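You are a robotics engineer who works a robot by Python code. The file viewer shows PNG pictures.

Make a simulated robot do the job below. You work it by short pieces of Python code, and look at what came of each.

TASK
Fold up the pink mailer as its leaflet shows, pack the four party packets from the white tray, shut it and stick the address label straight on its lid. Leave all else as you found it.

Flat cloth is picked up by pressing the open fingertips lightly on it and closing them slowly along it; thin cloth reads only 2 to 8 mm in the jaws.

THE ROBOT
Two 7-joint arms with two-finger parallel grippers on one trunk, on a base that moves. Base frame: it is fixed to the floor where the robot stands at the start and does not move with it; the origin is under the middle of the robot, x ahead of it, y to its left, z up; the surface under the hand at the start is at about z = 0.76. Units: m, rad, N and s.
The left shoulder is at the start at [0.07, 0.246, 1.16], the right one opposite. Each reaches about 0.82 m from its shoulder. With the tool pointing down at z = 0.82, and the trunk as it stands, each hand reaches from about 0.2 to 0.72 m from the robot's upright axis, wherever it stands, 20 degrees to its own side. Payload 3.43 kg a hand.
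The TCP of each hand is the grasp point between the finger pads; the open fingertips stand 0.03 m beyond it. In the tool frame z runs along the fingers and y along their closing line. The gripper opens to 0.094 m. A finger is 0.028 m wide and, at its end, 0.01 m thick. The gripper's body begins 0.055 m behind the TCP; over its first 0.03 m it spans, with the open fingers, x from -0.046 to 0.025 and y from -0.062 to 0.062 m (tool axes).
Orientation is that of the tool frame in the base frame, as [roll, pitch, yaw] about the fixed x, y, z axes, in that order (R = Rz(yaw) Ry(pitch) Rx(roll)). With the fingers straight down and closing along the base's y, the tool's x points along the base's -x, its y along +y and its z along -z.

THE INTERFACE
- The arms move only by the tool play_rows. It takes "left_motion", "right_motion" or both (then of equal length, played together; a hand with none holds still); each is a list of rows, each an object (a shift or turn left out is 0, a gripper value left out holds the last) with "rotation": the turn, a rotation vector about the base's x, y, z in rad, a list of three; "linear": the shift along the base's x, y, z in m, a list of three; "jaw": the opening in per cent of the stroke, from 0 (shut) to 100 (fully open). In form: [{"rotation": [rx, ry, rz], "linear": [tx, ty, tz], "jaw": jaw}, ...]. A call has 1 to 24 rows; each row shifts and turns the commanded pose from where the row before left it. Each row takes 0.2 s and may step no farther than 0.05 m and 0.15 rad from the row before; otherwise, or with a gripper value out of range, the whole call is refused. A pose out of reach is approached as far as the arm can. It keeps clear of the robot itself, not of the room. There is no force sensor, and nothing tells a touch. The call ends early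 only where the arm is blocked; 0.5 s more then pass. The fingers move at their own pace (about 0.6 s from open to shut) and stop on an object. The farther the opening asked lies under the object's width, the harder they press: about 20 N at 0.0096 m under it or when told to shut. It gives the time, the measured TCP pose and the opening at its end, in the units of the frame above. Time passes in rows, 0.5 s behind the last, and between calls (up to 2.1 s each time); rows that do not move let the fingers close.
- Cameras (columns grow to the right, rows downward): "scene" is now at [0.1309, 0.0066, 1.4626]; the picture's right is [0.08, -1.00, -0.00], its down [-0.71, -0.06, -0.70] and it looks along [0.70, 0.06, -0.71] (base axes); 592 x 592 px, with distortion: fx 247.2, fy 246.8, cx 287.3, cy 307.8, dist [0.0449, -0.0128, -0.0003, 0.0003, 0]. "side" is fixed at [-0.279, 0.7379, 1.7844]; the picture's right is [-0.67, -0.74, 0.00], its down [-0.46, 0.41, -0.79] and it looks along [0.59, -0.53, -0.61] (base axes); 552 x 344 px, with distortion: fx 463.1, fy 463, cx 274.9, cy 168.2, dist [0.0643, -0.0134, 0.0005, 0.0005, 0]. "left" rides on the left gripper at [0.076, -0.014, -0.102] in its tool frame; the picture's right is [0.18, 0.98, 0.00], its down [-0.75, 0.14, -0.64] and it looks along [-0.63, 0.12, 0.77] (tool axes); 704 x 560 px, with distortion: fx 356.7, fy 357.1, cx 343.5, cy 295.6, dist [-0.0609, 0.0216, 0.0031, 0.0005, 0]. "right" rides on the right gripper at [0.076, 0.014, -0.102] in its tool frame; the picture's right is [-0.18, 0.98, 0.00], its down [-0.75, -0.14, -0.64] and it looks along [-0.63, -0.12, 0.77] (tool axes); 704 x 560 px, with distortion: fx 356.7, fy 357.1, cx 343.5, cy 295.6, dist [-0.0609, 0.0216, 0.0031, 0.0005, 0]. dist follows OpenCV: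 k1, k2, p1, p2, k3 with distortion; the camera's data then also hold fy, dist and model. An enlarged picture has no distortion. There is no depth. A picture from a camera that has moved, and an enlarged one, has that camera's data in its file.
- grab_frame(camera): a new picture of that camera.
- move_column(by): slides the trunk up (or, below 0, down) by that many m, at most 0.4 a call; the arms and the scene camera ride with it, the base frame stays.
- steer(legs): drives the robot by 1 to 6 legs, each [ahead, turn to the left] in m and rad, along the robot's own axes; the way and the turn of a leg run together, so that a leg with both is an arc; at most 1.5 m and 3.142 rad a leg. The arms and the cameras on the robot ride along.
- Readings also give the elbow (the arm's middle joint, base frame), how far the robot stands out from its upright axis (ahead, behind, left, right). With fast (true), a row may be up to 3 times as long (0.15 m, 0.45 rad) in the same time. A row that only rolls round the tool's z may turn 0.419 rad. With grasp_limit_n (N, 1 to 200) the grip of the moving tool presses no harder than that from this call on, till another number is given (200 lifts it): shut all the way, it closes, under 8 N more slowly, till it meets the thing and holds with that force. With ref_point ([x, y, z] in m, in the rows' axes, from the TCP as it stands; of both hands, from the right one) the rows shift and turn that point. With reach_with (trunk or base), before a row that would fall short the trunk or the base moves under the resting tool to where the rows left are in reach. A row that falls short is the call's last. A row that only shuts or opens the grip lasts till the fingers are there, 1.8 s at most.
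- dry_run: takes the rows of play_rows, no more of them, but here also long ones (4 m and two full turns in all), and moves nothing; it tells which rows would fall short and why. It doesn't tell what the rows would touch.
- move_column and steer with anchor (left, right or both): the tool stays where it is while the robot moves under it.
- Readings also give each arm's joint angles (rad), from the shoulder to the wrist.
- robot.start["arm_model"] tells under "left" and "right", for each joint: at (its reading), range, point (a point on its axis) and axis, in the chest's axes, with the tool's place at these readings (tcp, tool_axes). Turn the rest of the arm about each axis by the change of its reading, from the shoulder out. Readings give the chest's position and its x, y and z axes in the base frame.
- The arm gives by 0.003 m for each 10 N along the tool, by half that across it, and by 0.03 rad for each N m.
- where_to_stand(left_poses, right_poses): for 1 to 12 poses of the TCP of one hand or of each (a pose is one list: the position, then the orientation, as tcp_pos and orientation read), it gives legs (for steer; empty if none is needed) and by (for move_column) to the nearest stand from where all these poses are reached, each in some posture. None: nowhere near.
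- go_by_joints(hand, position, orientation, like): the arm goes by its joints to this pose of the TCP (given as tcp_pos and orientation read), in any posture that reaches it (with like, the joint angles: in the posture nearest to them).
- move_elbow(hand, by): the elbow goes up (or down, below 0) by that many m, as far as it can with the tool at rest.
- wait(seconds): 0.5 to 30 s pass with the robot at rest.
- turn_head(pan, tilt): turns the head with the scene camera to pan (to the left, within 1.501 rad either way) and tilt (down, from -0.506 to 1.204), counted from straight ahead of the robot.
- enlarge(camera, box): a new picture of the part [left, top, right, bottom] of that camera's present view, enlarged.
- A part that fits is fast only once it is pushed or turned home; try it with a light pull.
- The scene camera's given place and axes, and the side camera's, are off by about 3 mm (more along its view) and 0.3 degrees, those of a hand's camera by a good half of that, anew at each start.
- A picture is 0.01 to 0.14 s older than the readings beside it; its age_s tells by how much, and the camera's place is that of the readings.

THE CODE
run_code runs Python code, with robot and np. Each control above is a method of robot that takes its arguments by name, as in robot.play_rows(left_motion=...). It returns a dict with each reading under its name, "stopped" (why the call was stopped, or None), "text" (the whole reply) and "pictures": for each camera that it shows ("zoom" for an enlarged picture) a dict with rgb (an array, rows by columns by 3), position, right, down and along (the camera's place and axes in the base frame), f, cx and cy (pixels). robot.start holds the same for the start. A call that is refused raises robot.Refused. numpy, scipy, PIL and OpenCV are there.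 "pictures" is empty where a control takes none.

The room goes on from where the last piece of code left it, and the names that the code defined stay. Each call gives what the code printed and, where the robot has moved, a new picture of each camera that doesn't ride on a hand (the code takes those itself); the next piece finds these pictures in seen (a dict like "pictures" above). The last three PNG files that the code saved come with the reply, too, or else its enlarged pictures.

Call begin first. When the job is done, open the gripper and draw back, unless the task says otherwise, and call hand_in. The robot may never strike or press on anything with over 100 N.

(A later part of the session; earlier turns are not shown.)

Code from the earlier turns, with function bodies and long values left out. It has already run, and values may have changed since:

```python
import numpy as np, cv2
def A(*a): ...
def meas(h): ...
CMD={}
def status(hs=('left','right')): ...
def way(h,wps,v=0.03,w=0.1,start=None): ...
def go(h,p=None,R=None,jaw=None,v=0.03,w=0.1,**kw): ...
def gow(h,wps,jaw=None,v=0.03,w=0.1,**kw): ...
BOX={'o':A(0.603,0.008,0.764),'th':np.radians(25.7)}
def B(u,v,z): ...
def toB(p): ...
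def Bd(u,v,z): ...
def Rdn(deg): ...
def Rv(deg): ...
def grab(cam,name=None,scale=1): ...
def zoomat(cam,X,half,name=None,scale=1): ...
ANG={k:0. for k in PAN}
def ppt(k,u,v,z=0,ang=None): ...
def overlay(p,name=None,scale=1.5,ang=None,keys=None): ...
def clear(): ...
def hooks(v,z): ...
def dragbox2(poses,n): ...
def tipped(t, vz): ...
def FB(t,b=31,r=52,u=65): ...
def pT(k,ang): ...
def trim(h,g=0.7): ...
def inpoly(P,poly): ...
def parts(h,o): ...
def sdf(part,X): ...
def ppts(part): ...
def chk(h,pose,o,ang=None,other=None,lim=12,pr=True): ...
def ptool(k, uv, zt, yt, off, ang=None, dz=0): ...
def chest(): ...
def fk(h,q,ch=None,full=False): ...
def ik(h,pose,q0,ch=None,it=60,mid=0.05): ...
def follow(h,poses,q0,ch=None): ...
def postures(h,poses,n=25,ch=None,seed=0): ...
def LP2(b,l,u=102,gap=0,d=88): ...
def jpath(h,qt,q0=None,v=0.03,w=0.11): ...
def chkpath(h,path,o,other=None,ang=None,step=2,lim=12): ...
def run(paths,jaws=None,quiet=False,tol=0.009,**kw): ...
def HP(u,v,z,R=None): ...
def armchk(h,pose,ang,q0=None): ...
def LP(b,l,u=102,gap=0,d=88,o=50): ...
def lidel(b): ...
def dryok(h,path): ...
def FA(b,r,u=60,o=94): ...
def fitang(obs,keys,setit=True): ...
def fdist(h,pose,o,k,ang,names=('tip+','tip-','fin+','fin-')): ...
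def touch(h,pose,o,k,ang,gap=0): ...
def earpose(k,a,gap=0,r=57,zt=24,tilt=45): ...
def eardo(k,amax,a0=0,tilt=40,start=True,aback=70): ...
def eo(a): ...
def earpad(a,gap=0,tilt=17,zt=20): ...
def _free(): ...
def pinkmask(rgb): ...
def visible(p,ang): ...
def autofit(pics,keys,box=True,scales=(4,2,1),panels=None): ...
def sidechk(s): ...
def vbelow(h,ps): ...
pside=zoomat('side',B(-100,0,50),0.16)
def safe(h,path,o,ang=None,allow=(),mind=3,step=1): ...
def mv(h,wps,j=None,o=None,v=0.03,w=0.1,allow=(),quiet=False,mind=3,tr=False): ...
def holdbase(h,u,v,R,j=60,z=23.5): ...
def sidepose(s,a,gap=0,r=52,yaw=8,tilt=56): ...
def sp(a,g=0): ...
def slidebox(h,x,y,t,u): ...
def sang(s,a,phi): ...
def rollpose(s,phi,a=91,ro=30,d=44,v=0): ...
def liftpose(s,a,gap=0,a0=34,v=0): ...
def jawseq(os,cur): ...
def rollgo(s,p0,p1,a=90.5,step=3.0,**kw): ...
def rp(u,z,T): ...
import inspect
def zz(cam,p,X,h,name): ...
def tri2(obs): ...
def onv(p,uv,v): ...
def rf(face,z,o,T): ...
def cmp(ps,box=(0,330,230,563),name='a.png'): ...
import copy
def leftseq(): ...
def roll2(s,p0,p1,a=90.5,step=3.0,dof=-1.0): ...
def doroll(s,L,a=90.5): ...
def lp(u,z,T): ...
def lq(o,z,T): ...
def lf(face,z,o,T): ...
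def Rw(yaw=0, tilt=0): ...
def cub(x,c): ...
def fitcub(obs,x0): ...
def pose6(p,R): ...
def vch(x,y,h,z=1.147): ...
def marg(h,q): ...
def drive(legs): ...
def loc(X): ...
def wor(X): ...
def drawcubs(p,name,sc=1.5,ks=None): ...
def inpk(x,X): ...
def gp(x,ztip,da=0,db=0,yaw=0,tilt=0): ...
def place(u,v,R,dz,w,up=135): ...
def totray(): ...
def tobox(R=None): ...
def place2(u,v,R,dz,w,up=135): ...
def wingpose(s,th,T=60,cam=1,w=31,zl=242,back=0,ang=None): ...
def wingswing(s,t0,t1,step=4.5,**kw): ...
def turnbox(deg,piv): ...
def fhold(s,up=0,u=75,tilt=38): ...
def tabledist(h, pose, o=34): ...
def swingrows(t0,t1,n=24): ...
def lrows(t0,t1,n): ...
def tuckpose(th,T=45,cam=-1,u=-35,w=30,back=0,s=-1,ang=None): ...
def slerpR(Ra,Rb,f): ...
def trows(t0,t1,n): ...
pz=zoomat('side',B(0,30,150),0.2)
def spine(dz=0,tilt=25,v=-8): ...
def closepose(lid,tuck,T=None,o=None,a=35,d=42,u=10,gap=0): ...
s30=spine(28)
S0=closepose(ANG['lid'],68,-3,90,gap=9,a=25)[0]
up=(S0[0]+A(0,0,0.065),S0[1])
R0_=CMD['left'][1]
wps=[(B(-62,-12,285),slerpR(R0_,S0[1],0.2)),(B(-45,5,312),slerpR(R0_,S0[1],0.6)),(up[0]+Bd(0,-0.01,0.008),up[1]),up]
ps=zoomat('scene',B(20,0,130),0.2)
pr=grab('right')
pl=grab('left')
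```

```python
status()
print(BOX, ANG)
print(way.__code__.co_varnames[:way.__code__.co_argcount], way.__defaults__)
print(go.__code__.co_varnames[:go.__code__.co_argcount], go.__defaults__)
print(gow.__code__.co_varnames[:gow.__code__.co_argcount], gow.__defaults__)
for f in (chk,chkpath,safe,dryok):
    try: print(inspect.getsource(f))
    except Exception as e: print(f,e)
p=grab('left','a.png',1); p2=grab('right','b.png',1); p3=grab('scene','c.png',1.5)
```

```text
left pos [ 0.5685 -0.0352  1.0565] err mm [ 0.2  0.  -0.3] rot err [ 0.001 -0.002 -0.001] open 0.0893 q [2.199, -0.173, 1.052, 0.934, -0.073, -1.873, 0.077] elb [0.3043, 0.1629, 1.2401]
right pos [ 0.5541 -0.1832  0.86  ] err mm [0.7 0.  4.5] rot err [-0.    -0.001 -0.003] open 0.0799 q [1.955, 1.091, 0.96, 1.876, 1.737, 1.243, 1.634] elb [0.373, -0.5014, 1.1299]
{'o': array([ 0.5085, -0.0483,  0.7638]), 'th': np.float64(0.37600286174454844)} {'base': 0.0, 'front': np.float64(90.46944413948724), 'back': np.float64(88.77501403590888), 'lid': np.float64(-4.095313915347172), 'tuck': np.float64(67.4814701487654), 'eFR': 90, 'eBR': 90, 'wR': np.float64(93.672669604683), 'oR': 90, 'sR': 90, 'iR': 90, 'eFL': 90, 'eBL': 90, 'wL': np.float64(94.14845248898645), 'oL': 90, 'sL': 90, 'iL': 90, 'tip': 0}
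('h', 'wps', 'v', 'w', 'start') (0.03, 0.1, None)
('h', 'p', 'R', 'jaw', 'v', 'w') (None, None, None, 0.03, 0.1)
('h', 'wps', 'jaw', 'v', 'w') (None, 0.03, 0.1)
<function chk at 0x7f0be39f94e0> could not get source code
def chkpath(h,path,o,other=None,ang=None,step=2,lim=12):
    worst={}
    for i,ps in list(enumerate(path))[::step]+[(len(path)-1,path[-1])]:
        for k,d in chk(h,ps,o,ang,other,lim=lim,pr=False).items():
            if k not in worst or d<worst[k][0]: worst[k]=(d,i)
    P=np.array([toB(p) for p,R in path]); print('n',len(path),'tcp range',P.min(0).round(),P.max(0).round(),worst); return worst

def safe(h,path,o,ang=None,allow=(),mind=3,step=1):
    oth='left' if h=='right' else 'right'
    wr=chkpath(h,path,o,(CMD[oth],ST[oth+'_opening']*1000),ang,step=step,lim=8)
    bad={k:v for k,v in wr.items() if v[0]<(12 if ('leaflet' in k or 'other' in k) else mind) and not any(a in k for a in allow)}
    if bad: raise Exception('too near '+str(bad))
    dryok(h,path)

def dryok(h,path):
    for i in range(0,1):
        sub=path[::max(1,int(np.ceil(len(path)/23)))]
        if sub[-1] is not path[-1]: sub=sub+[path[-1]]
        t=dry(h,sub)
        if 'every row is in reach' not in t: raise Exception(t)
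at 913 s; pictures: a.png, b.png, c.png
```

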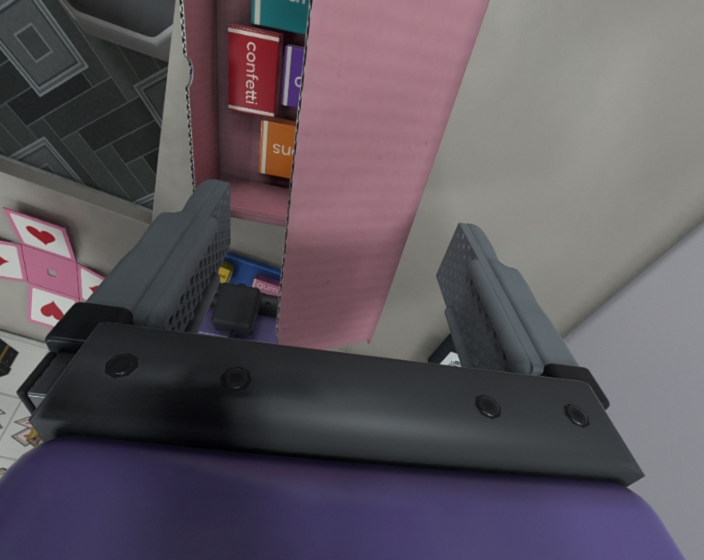

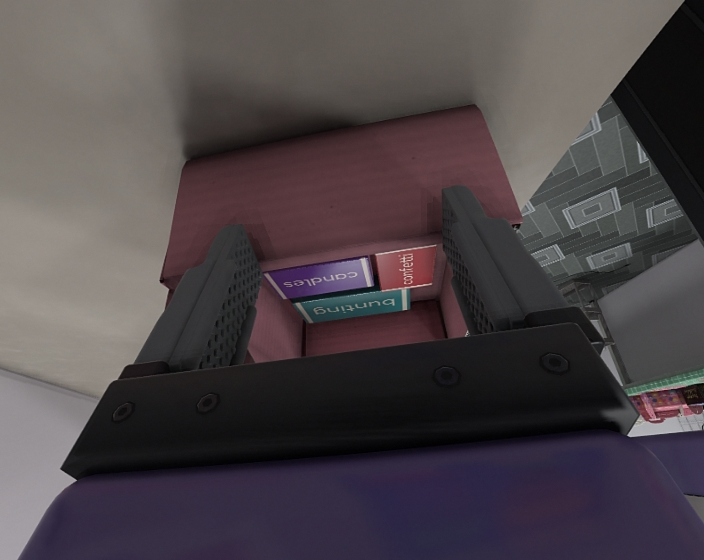

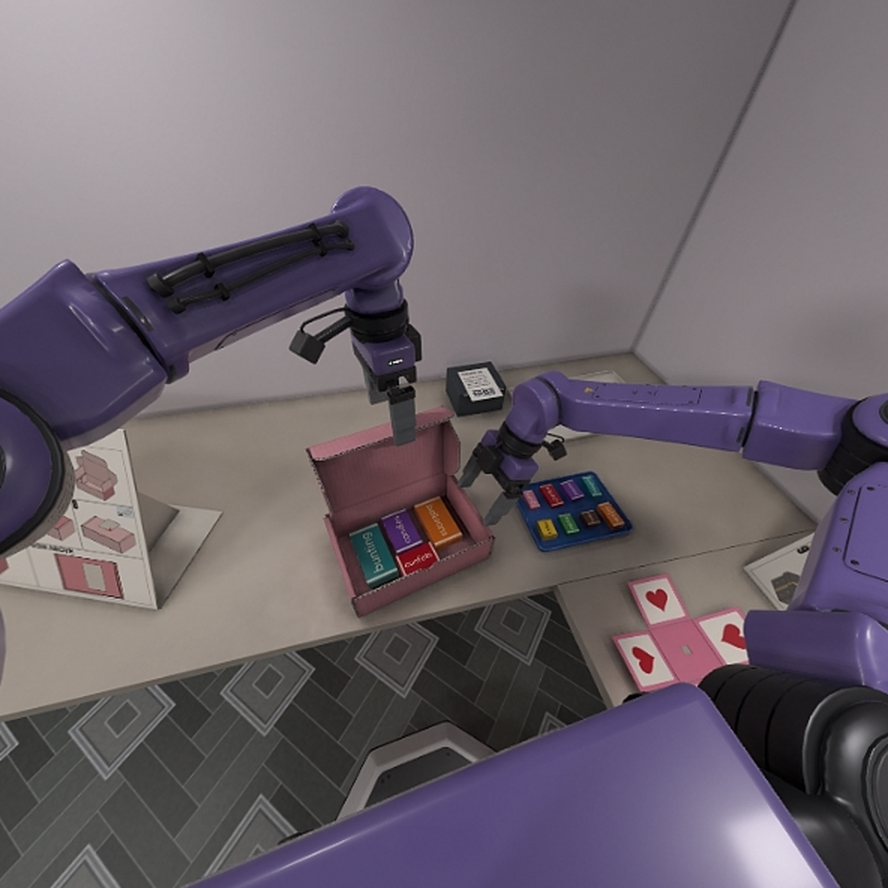

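```python
S0=closepose(ANG['lid'],68,-3,90,gap=9,a=25)[0]
print(toB(S0[0]), toB(CMD['left'][0]))
for k in [(0,68,-3,90),(15,68,-3,90),(30,68,-3,90),(42,68,-2,90),(52,68,0,78),(56,68),(57,87),(58,106),(70,106),(72,96,25,78),(82,93,14,80),(91,90,5,80)]:
    ps,o,T,an=closepose(*k)
    tip=ppt('tuck',0,372,0,an); hinge=ppt('lid',0,305,0,an)
    print(k,'tcp',toB(ps[0]).round(1),'o',round(o,1),'T',round(T,1),'tuck tip',tip.round(1),'lid edge',hinge.round(1))
run({'right':way('right',[spine(-8.5)],0.005)},tol=0.013)
path=way('left',[S0],0.02)
chkpath('left',path,90,(CMD['right'],80))
run({'left':path})
p=grab('left','a.png',1); p2=grab('right','b.png',1)
```

```text
[ 10.      59.3543 228.7283] [  9.8601  60.4381 292.9534]
(0, 68, -3, 90) tcp [ 10.   41.  220.2] o 90 T -3 tuck tip [  0.   22.4 250.1] lid edge [  0.   83.4 224.6]
(15, 68, -3, 90) tcp [ 10.   10.2 217. ] o 90 T -3 tuck tip [  0.  -22.  228.9] lid edge [  0.   43.6 220. ]
(30, 68, -3, 90) tcp [ 10.  -18.7 206. ] o 90 T -3 tuck tip [  0.  -59.3 196.8] lid edge [  0.    6.4 205.2]
(42, 68, -2, 90) tcp [ 10.  -39.7 191.3] o 90 T -2 tuck tip [  0.  -82.4 164.9] lid edge [  0.  -19.9 186.7]
(52, 68, 0, 78) tcp [ 10.  -49.2 175. ] o 78 T 0 tuck tip [  0.  -96.2 135.1] lid edge [  0.  -38.4 167.5]
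(56, 68) tcp [ 10.  -48.8 167.2] o 65.0 T 2.2 tuck tip [   0.  -100.2  122.6] lid edge [  0.  -44.9 158.9]
(57, 87) tcp [ 10.  -51.1 158.9] o 57.3 T 14.1 tuck tip [  0.  -85.7 103.5] lid edge [  0.  -46.4 156.7]
(58, 106) tcp [ 10.  -51.7 151.4] o 48.1 T 26.4 tuck tip [  0.  -66.3  90.9] lid edge [  0.  -47.9 154.4]
(70, 106) tcp [ 10.  -65.5 122. ] o 48.1 T 38.4 tuck tip [  0.  -67.3  59.9] lid edge [  0.  -62.4 125.8]
(72, 96, 25, 78) tcp [ 10.  -77.9 120.1] o 78 T 25 tuck tip [  0.  -78.4  56.2] lid edge [  0.  -64.2 120.8]
(82, 93, 14, 80) tcp [ 10.  -81.4 108.8] o 80 T 14 tuck tip [  0.  -76.8  29. ] lid edge [  0.  -70.6  94.8]
(91, 90, 5, 80) tcp [ 10.  -79.8  97.2] o 80 T 5 tuck tip [  0.  -71.8   4.7] lid edge [  0.  -72.5  70.8]
right pos [ 0.5541 -0.1832  0.86  ] err mm [0.8 0.2 6. ] rot err [-0.    -0.001 -0.002] open 0.0799 q [1.953, 1.091, 0.96, 1.876, 1.737, 1.243, 1.632] elb [0.3728, -0.5003, 1.1285]
n 4 tcp range [ 10.  59. 229.] [ 10.  60. 277.] {'tip+/lid': (7.4, 2), 'tip+/tuck': (7.4, 2), 'fin+/lid': (8.0, 3), 'fin+/tuck': (8.0, 3)}
left pos [ 0.5685 -0.0351  0.9926] err mm [1.1 0.7 0. ] rot err [ 0.002  0.001 -0.002] open 0.0893 q [2.124, -0.154, 1.021, 1.037, -0.201, -1.703, 0.037] elb [0.3172, 0.1721, 1.2229]
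at 914 s; pictures: scene, side, a.png, b.png
```

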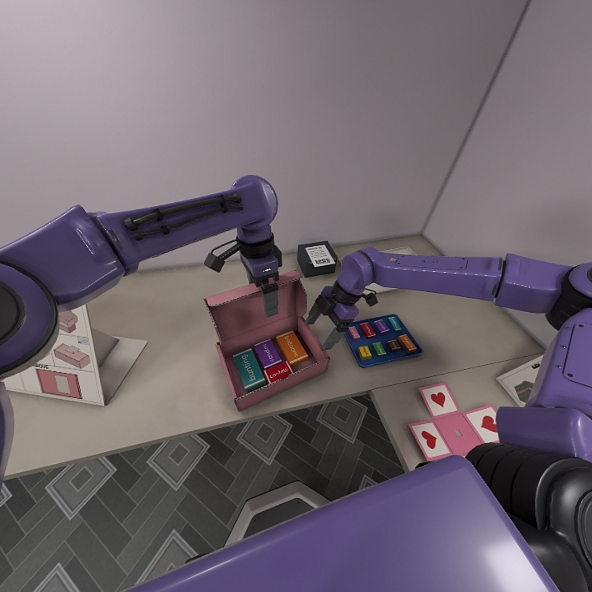

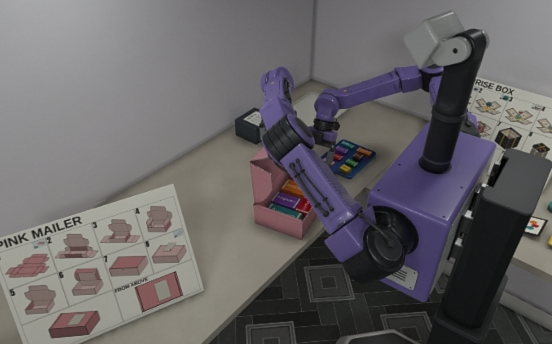

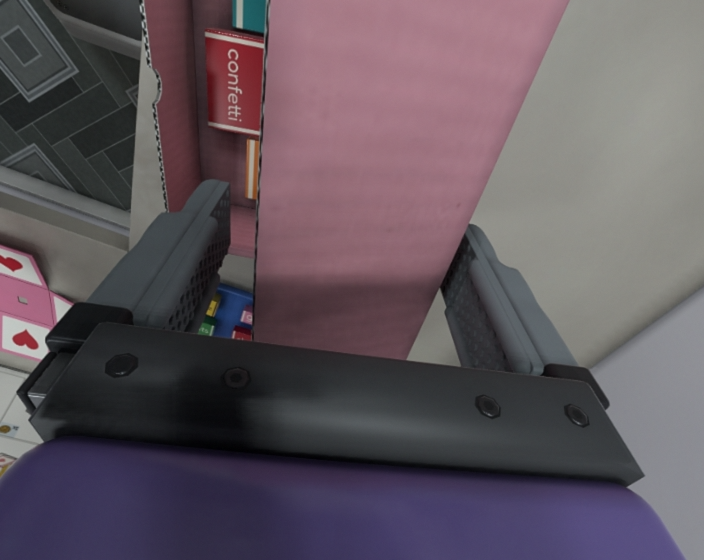

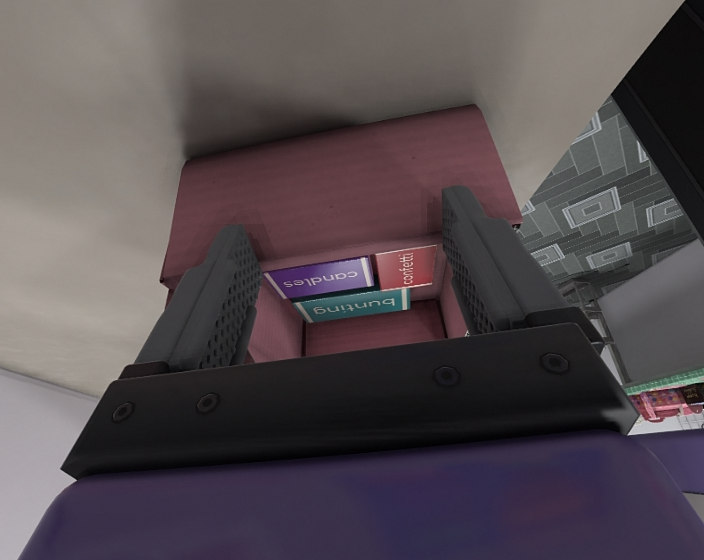

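```python
wps=[closepose(*k)[0] for k in [(0,68,-3,90),(7,68,-3,90),(15,68,-3,90),(22,68,-3,90),(30,68,-3,90)]]
path=way('left',wps,0.008)
print(len(path))
run({'left':path})
status()
ANG['lid']=30
p=grab('left','a.png',1); p2=grab('right','b.png',1)
z=zoomat('scene',B(0,0,80),0.2,'c.png',1)
```

```text
13
left pos [ 0.4953 -0.0638  0.9701] err mm [0.5 0.6 0.3] rot err [ 0.002 -0.003 -0.006] open 0.09 q [2.236, -0.089, 1.049, 1.41, -0.293, -1.473, 0.148] elb [0.2981, 0.1906, 1.2542]
left pos [ 0.4953 -0.0638  0.9701] err mm [0.5 0.6 0.3] rot err [ 0.002 -0.003 -0.006] open 0.09 q [2.236, -0.089, 1.049, 1.41, -0.293, -1.473, 0.148] elb [0.2981, 0.1906, 1.2542]
right pos [ 0.5541 -0.1831  0.8599] err mm [0.8 0.3 5.9] rot err [ 0.002 -0.001 -0.002] open 0.0796 q [1.953, 1.093, 0.962, 1.876, 1.738, 1.243, 1.63] elb [0.3732, -0.5023, 1.1284]
at 917 s; pictures: scene, side, a.png, b.png, c.png
```

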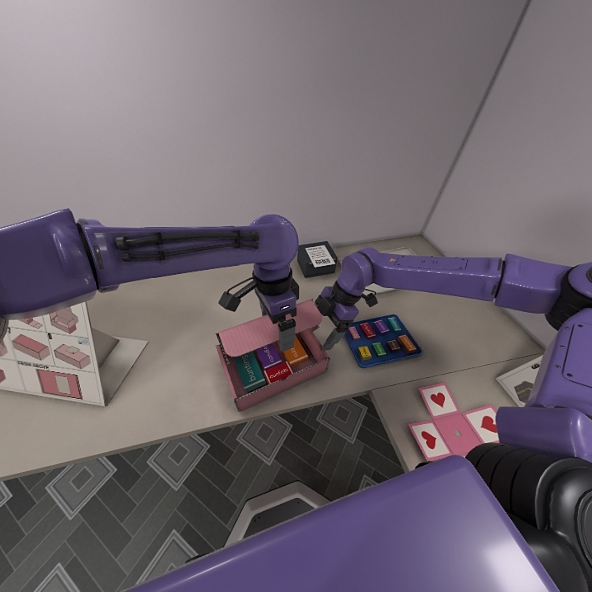

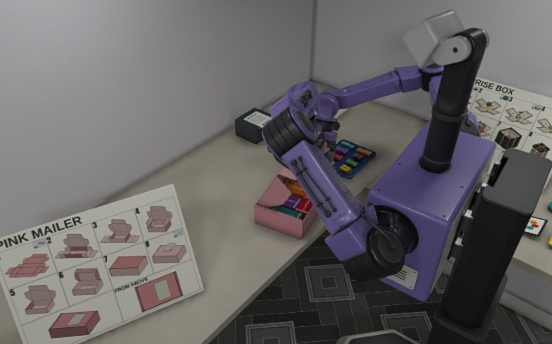

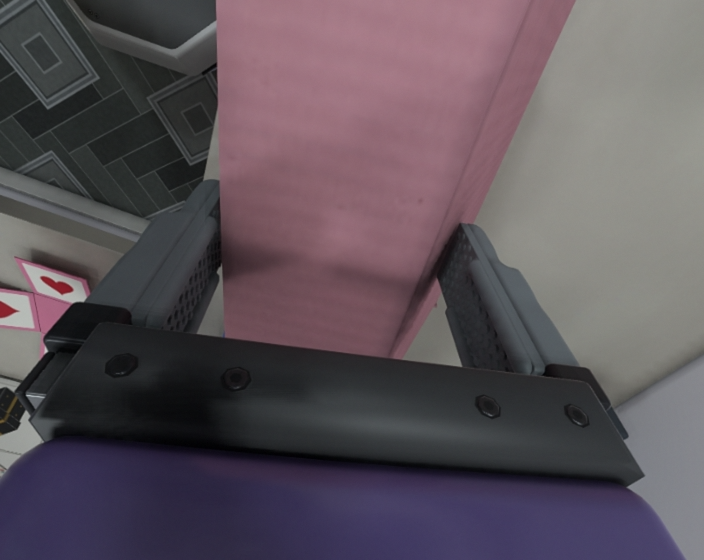

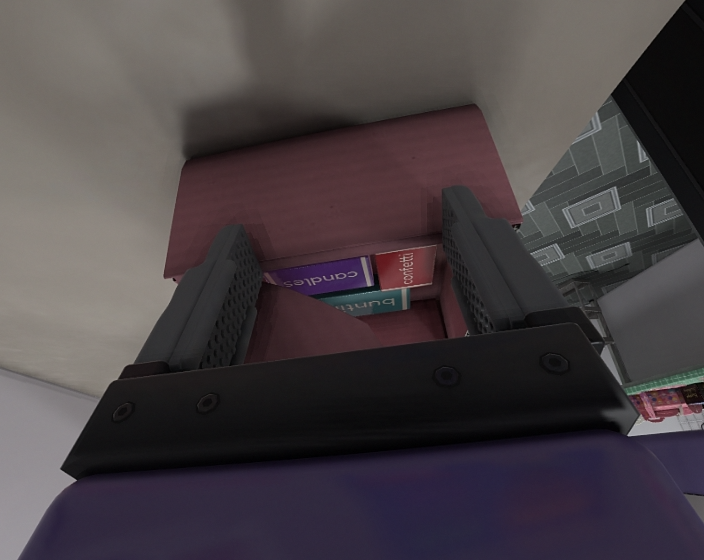

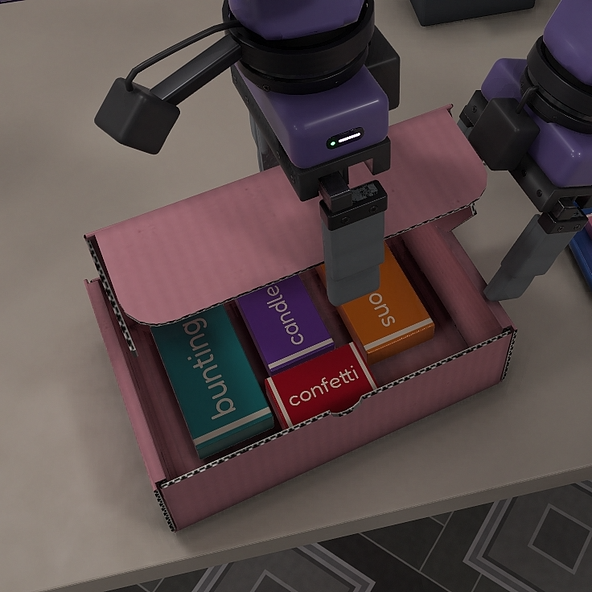

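```python
def cseq(keys,n=4,cur=None,**kw):
    """keys: (lid,tuck,T,o) with T,o None -> natural; interpolates n rows between keys"""
    full=[]
    for k in keys:
        ps,o,T,an=closepose(*k,**kw); full.append((k[0],k[1],T,o))
    P=[];O=[]
    for a_,b_ in zip(full[:-1],full[1:]):
        for i in range(1,n+1):
            k=np.array(a_)+(np.array(b_)-np.array(a_))*i/n
            ps,o,T,an=closepose(*k,**kw); P.append(ps); O.append(o)
    return P,O
P,O=cseq([(30,68,-3,90),(42,68,-2,90),(52,68,0,78),(56,68)],n=5)
print(np.round(O,1), np.round(np.array(jawseq(O,90))*0.94,1))
run({'left':P},{'left':jawseq(O,90)})
status()
ANG['lid']=56
p=grab('left','a.png',1); p2=grab('right','b.png',1)
z=zoomat('scene',B(0,-20,80),0.2,'c.png',1.5)
```

```text
[90.  90.  90.  90.  90.  87.6 85.2 82.8 80.4 78.  75.4 72.8 70.2 67.6 65. ] [90.  90.  90.  90.  90.  90.  85.2 85.2 80.4 80.4 75.4 75.4 70.2 70.2 65. ]
left pos [ 0.4644 -0.0768  0.9377] err mm [-2.4 -1.3  6.7] rot err [ 0.015 -0.042  0.   ] open 0.0925 q [2.311, -0.127, 1.025, 1.606, -0.478, -1.246, 0.251] elb [0.2855, 0.1702, 1.2662]
left pos [ 0.4644 -0.0768  0.9377] err mm [-2.4 -1.3  6.7] rot err [ 0.015 -0.042  0.   ] open 0.0925 q [2.311, -0.127, 1.025, 1.606, -0.478, -1.246, 0.251] elb [0.2855, 0.1702, 1.2662]
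right pos [ 0.5535 -0.1829  0.8599] err mm [0.2 0.5 5.9] rot err [-0.001 -0.003 -0.005] open 0.0792 q [1.95, 1.087, 0.96, 1.871, 1.738, 1.241, 1.634] elb [0.3719, -0.4995, 1.1299]
at 921 s; pictures: scene, side, a.png, b.png, c.png
```

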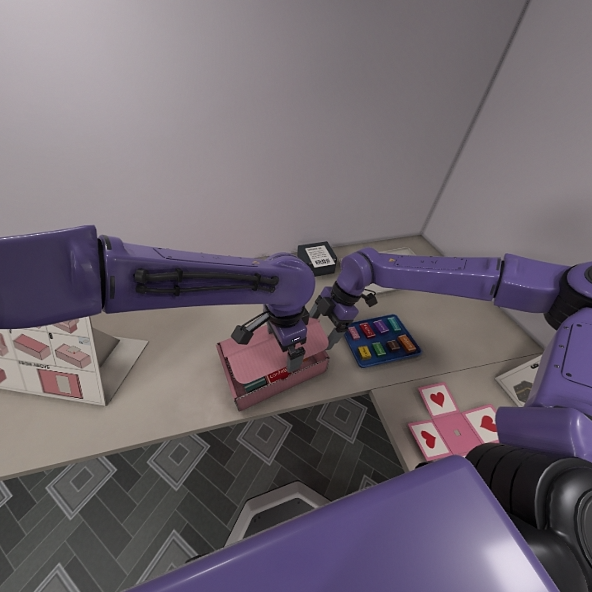

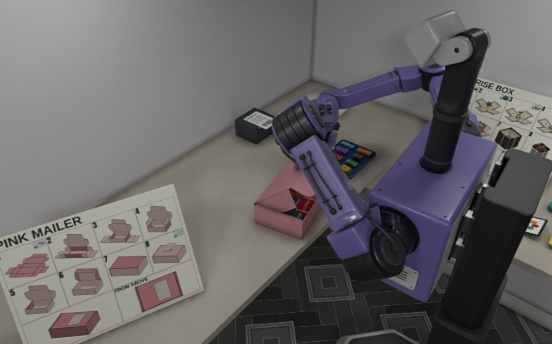

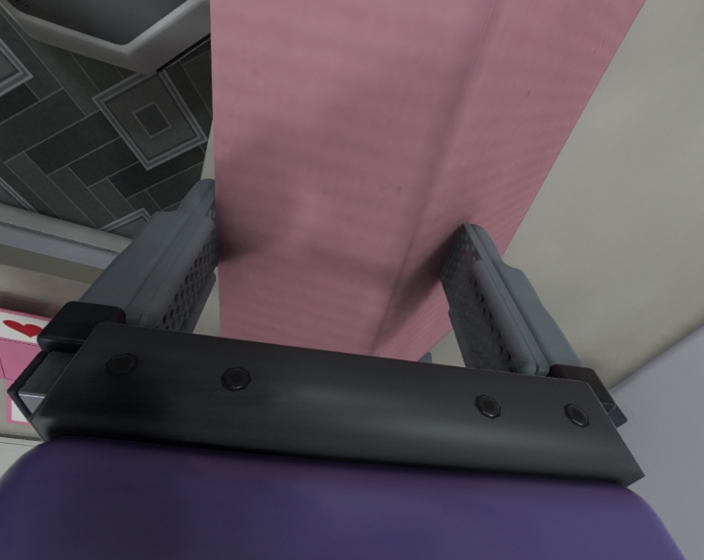

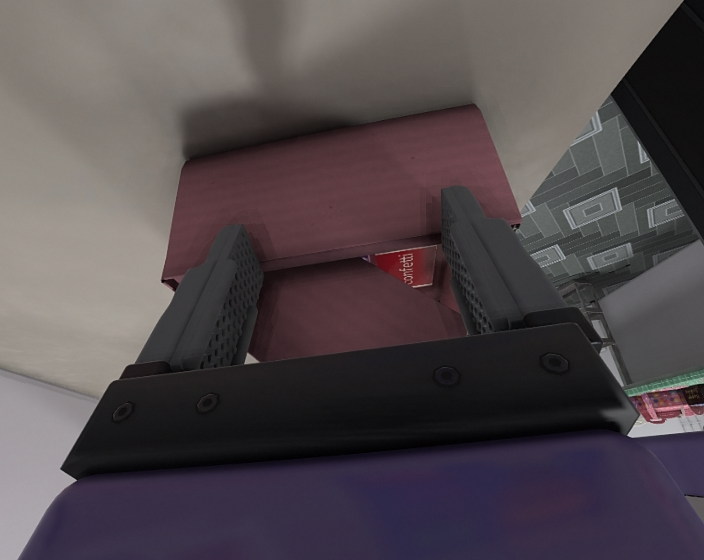

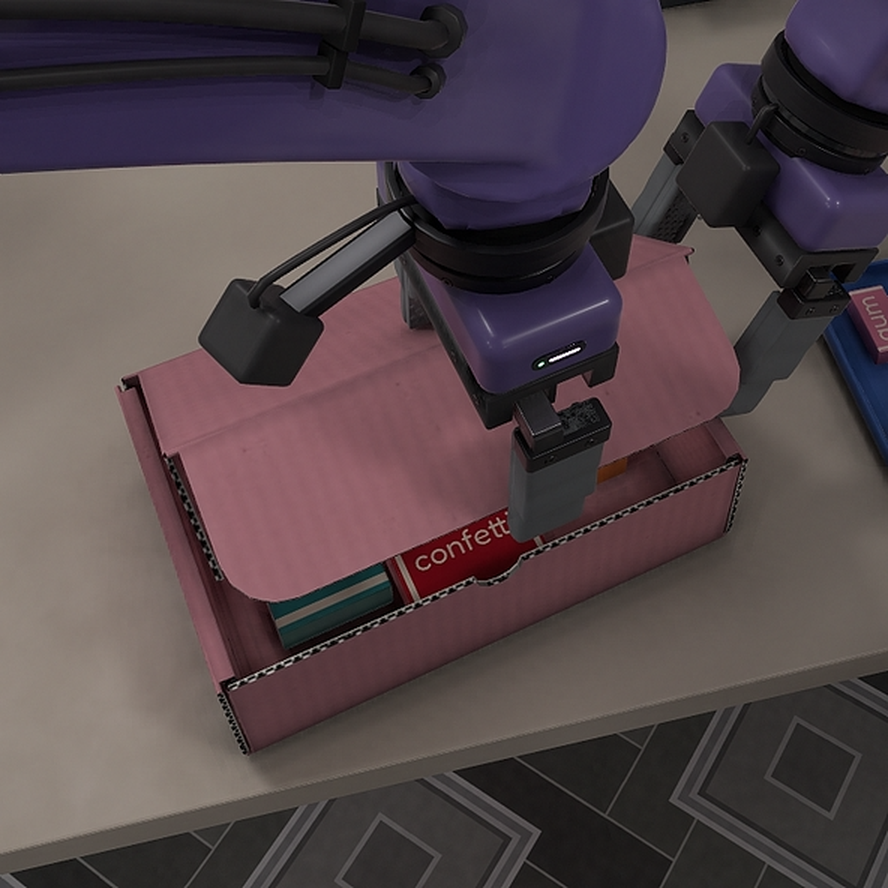

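```python
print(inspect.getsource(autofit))
ps=grab('scene'); pz=zoomat('scene',B(0,-20,80),0.2,'c.png',1.5); pside=zoomat('side',B(0,-20,80),0.2,'b.png',1.5)
ANG['lid']=52; ANG['tuck']=58
overlay(pz,'a.png',1.5); overlay(pside,'b.png',1.5)
print(toB(meas('left')[0]))
```

```text
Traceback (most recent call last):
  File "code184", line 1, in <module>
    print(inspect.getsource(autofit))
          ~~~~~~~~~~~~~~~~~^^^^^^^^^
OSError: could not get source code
at 921 s; pictures: none, as the robot has not moved
```

```python
pz=zoomat('scene',B(0,-20,80),0.2,'c.png',1.5); pside=zoomat('side',B(0,-20,80),0.2,'b.png',1.5)
ANG['lid']=52; ANG['tuck']=58
overlay(pz,'a.png',1.5); overlay(pside,'b.png',1.5)
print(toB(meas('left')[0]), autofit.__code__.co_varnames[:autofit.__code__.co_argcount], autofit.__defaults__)
```

```text
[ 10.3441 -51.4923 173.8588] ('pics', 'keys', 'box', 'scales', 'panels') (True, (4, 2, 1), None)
at 921 s; pictures: c.png, a.png, b.png
```

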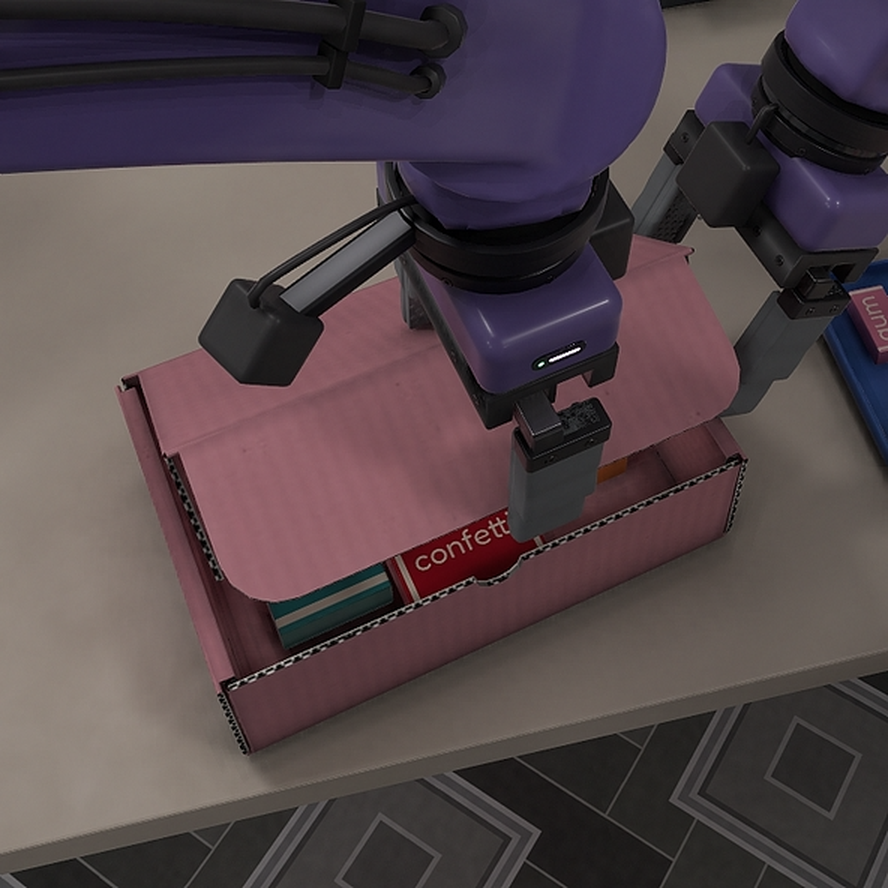

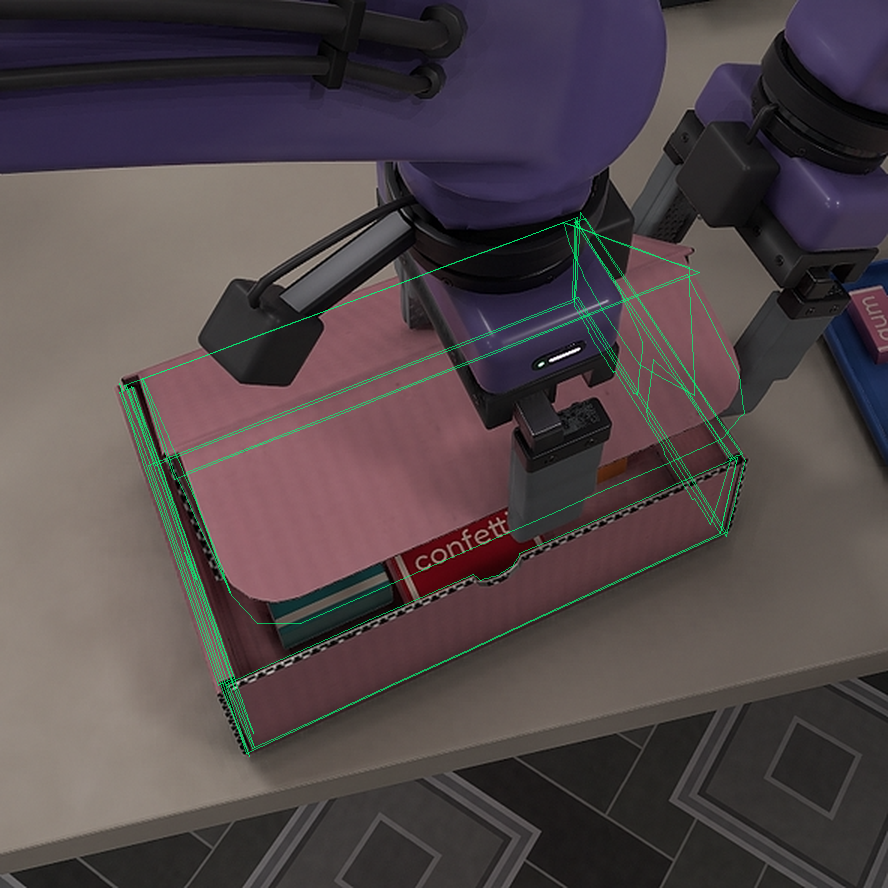

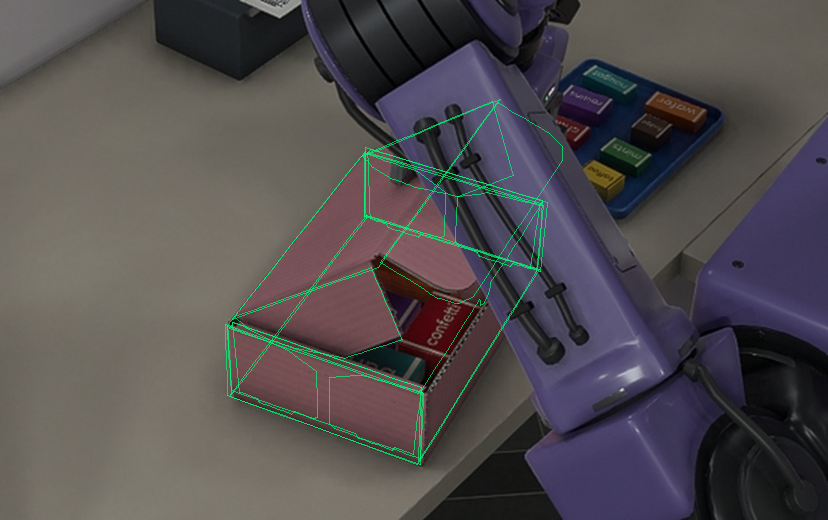

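```python
cur=CMD['left']
k1=closepose(51,68,-3,93,a=39)[0]
print(toB(k1[0]))
P=way('left',[k1],0.003,0.03); print(len(P))
P2,O2=cseq([(51,68,-3,93),(51,68,-18,93)],n=6,a=39)
dryok('left',P+P2)
run({'left':P+P2},{'left':100})
status()
ANG['lid']=51; ANG['tuck']=66
p=grab('left','c.png',1)
pz=zoomat('scene',B(0,-20,80),0.2,'a.png',1.5); pside=zoomat('side',B(0,-20,80),0.2,'b.png',1.5)
overlay(pz,'a.png',1.5); overlay(pside,'b.png',1.5)
```

```text
[ 10.     -50.7571 176.4086]
4
STOPPED None ['left']
t: 923.4
left_tcp_pos: [0.4817, -0.071, 0.9625]
left_orientation: [-2.969, -0.001, 1.946]
left_opening: 0.0945
left_joint angles: [2.183, -0.087, 1.063, 1.384, -0.199, -1.531, 0.143]
left_elbow: [0.3058, 0.19, 1.2389]
right_tcp_pos: [0.5535, -0.1824, 0.8597]
right_orientation: [3.142, 0.434, -1.198]
right_opening: 0.0792
right_joint angles: [1.953, 1.091, 0.96, 1.876, 1.737, 1.241, 1.634]
right_elbow: [0.3717, -0.5013, 1.1273]
left joints allow a turn about the tool's z of: [4.189, -1.571]
trunk travel left (down, up): [-0.667, 0.173]
robot x, y, heading: [0.0446, -0.0778, 0.235]
stands out: [0.53, 0.272, 0.309, 0.567]
chest position: [0.0453, -0.0724, 1.0866]
chest axes: [[0.9733, 0.2295, 0.0016], [-0.2295, 0.9733, -0.0009], [-0.0018, 0.0005, 1.0]]
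head pan, tilt: [-0.298, 0.852]
left pos [ 0.4817 -0.071   0.9625] err mm [ 7.9  1.7 11.7] rot err [ 0.053 -0.131 -0.001] open 0.0945 q [2.183, -0.087, 1.063, 1.384, -0.199, -1.531, 0.143] elb [0.3058, 0.19, 1.2389]
Traceback (most recent call last):
  File "code186", line 7, in <module>
    run({'left':P+P2},{'left':100})
    ~~~^^^^^^^^^^^^^^^^^^^^^^^^^^^^
  File "code42", line 20, in run
    raise Exception('motion not completed')
Exception: motion not completed
at 923 s; pictures: scene, side
```

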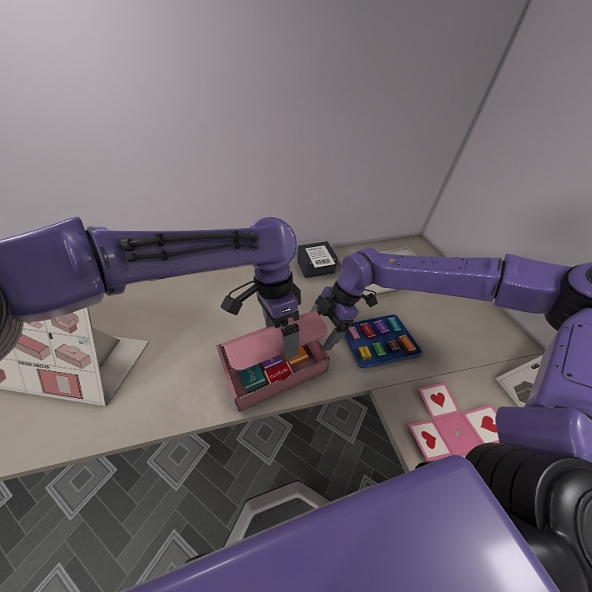

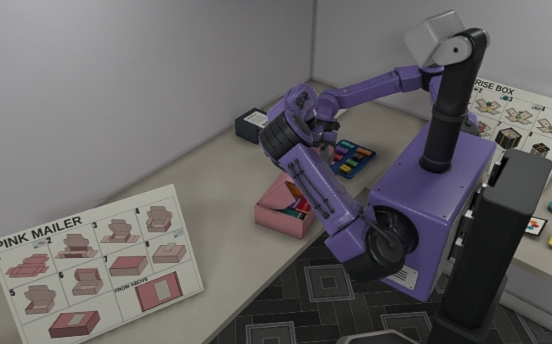

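```python
CMD['left']=(P2[-1][0].copy(),P2[-1][1].copy())
p=grab('left','c.png',1)
ANG['lid']=42; ANG['tuck']=60
pz=zoomat('scene',B(0,-20,80),0.2,'a.png',1.5); pside=zoomat('side',B(0,-20,80),0.2,'b.png',1.5)
pm,Rm=meas('left')
for s in (-1,1): print(toB(pm+Rm@A(0,s*0.0472,0.0283)).round(1))
```

```text
[ 11.2 -84.6 178.9]
[ 11.3   8.4 162.7]
at 923 s; pictures: c.png, a.png, b.png
```

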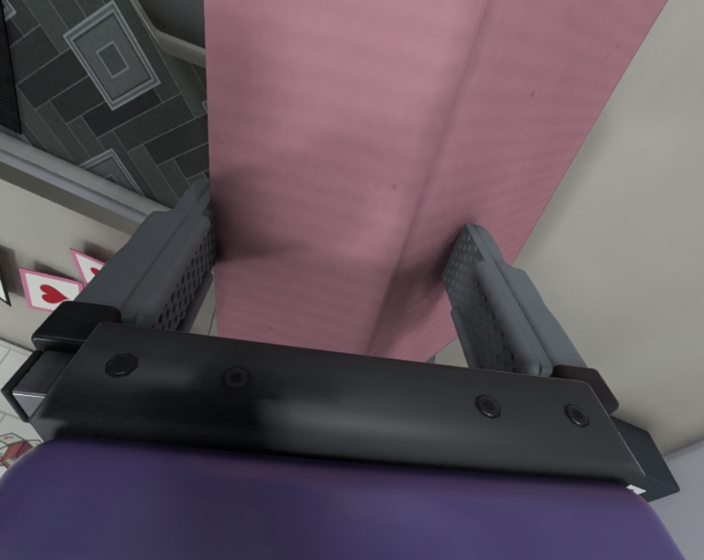

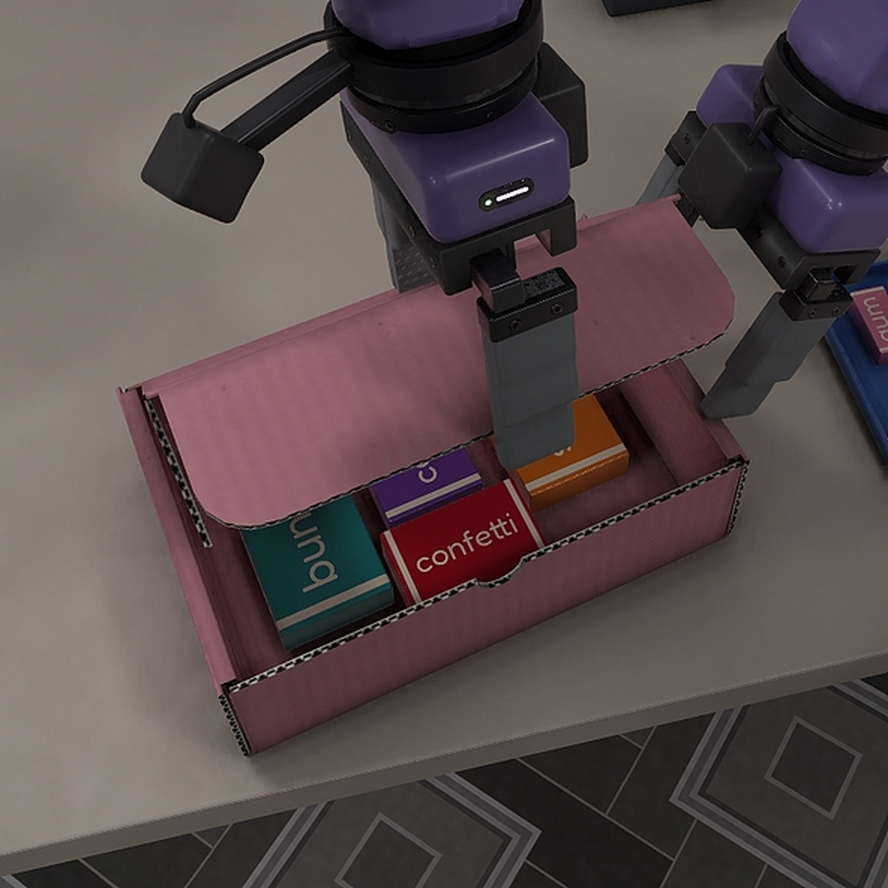

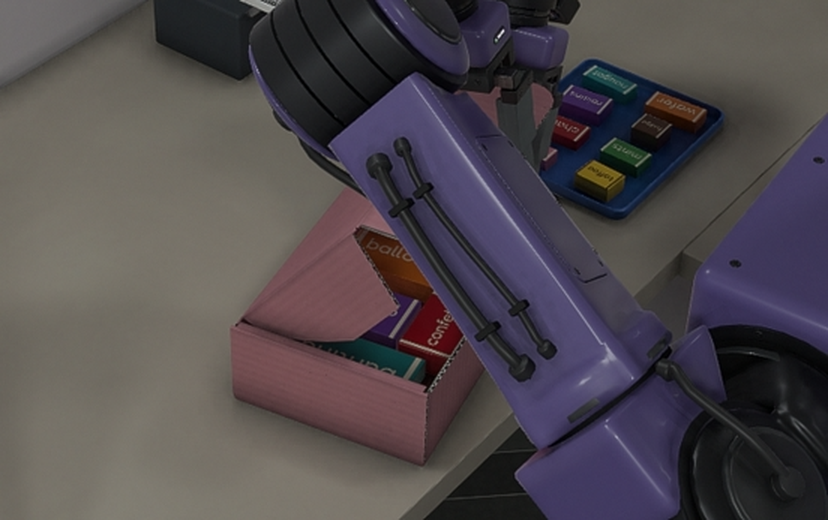

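```python
k1=closepose(36,68,-8,94,a=34)[0]; k2=closepose(28,68,-8,94,a=30)[0]
P=way('left',[k1,k2],0.006,0.04); print(len(P))
run({'left':P},{'left':100},tol=0.02)
status()
ANG['lid']=28; ANG['tuck']=66
p=grab('left','c.png',1)
pz=zoomat('scene',B(0,-20,100),0.2,'a.png',1.5); pside=zoomat('side',B(0,-20,80),0.2,'b.png',1.5)
overlay(pz,'a.png',1.5); overlay(pside,'b.png',1.5)
```

```text
8
left pos [ 0.4971 -0.0648  0.9791] err mm [ 0.2 -1.2 -1.1] rot err [-0.002  0.007  0.   ] open 0.0943 q [2.187, -0.086, 1.075, 1.328, -0.195, -1.588, 0.145] elb [0.3049, 0.1909, 1.2426]
left pos [ 0.4971 -0.0648  0.9791] err mm [ 0.2 -1.2 -1.1] rot err [-0.002  0.007  0.   ] open 0.0943 q [2.187, -0.086, 1.075, 1.328, -0.195, -1.588, 0.145] elb [0.3049, 0.1909, 1.2426]
right pos [ 0.5535 -0.1825  0.8597] err mm [0.2 0.9 5.7] rot err [ 0.002  0.    -0.001] open 0.0793 q [1.951, 1.091, 0.96, 1.878, 1.738, 1.241, 1.632] elb [0.3739, -0.5045, 1.1301]
at 926 s; pictures: scene, side, c.png, a.png, b.png
```

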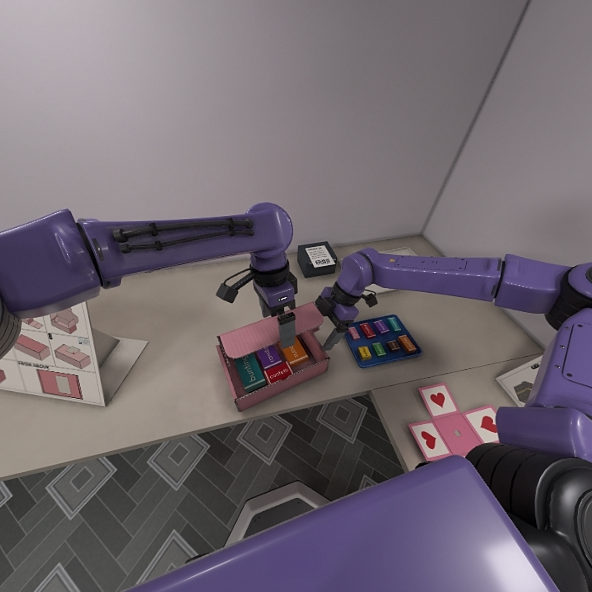

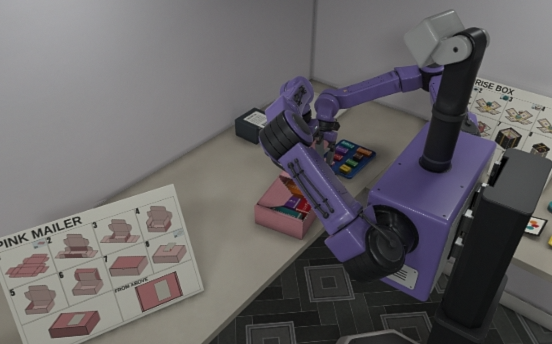

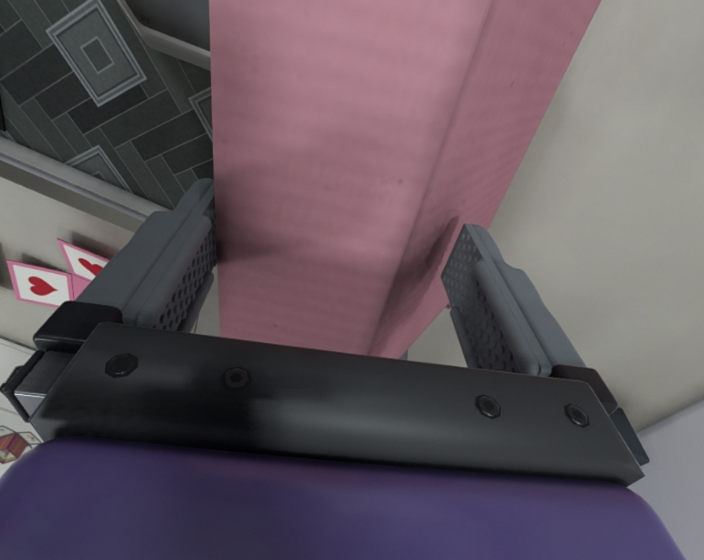

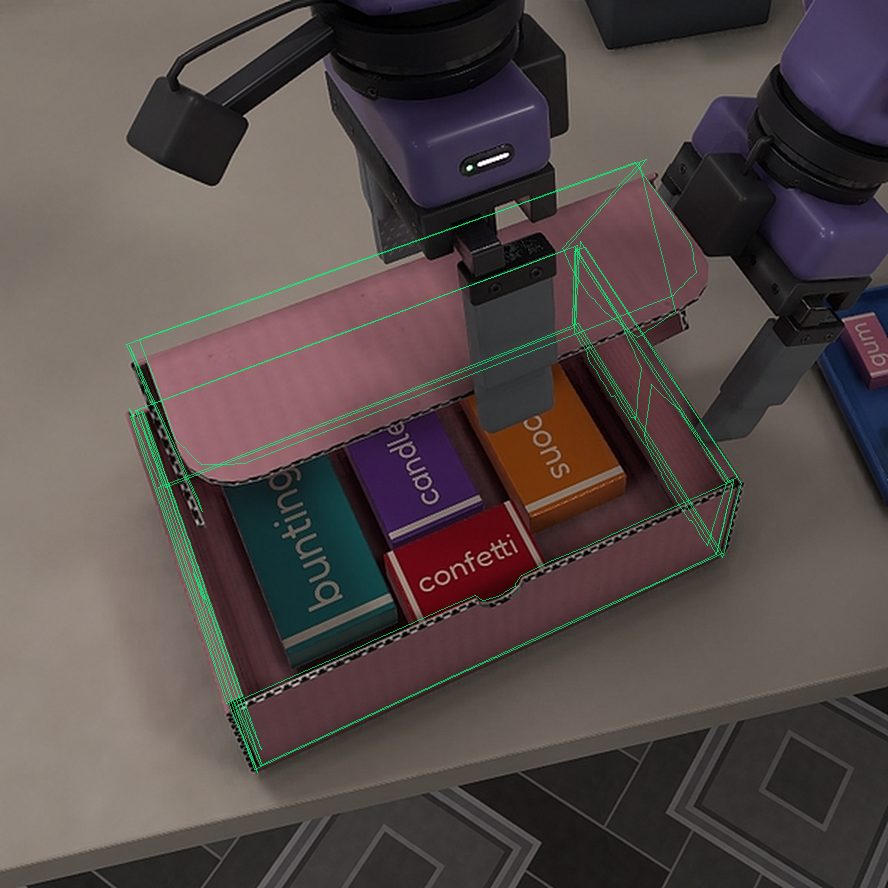

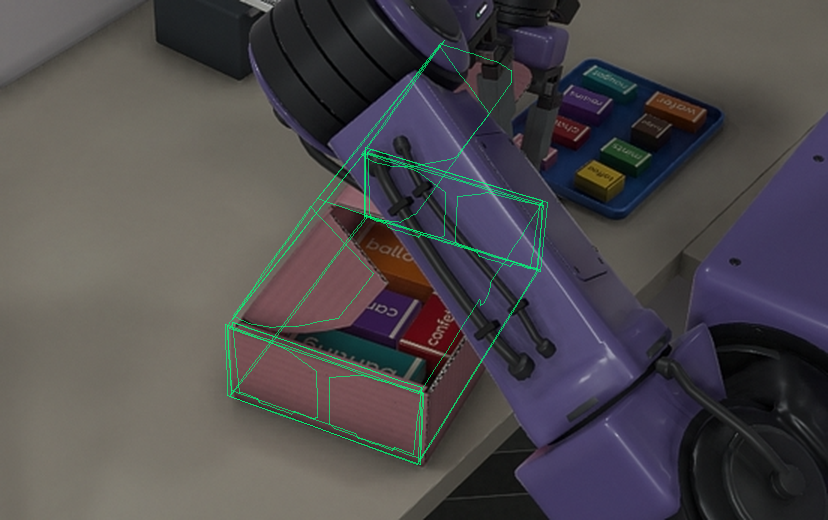

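```python
ANG['lid']=32; ANG['tuck']=64
b0=copy.deepcopy(BOX)
autofit([pz,pside],['lid','tuck'],scales=(2,1))
print(BOX,ANG['lid'],ANG['tuck'])
overlay(pz,'a.png',1.5); overlay(pside,'b.png',1.5)
pm,Rm=meas('left')
for s in (-1,1): print(toB(pm+Rm@A(0,s*0.0472,0.0283)).round(1))
print(ppt('tuck',0,372,0,ANG), ppt('lid',0,305,0,ANG))
print(chk('left',meas('left'),94,ANG,None,lim=12,pr=False))
```

```text
box [ 0.5054 -0.0499] 21.9 {'lid': 31.1, 'tuck': 56.4} n 571 med 1.37
{'o': array([ 0.5054, -0.0499,  0.7638]), 'th': np.float64(0.3821946971642086)} 31.12889171049324 56.416251108233084
[ 10.4 -64.1 194.2]
[ 10.9  29.3 180.4]
[  0.     -62.4073 207.549 ] [  0.       3.7321 203.6983]
{'tip+/lid': 8.5, 'tip-/tuck': -1.5, 'fin-/tuck': 9.9}
at 926 s; pictures: a.png, b.png
```

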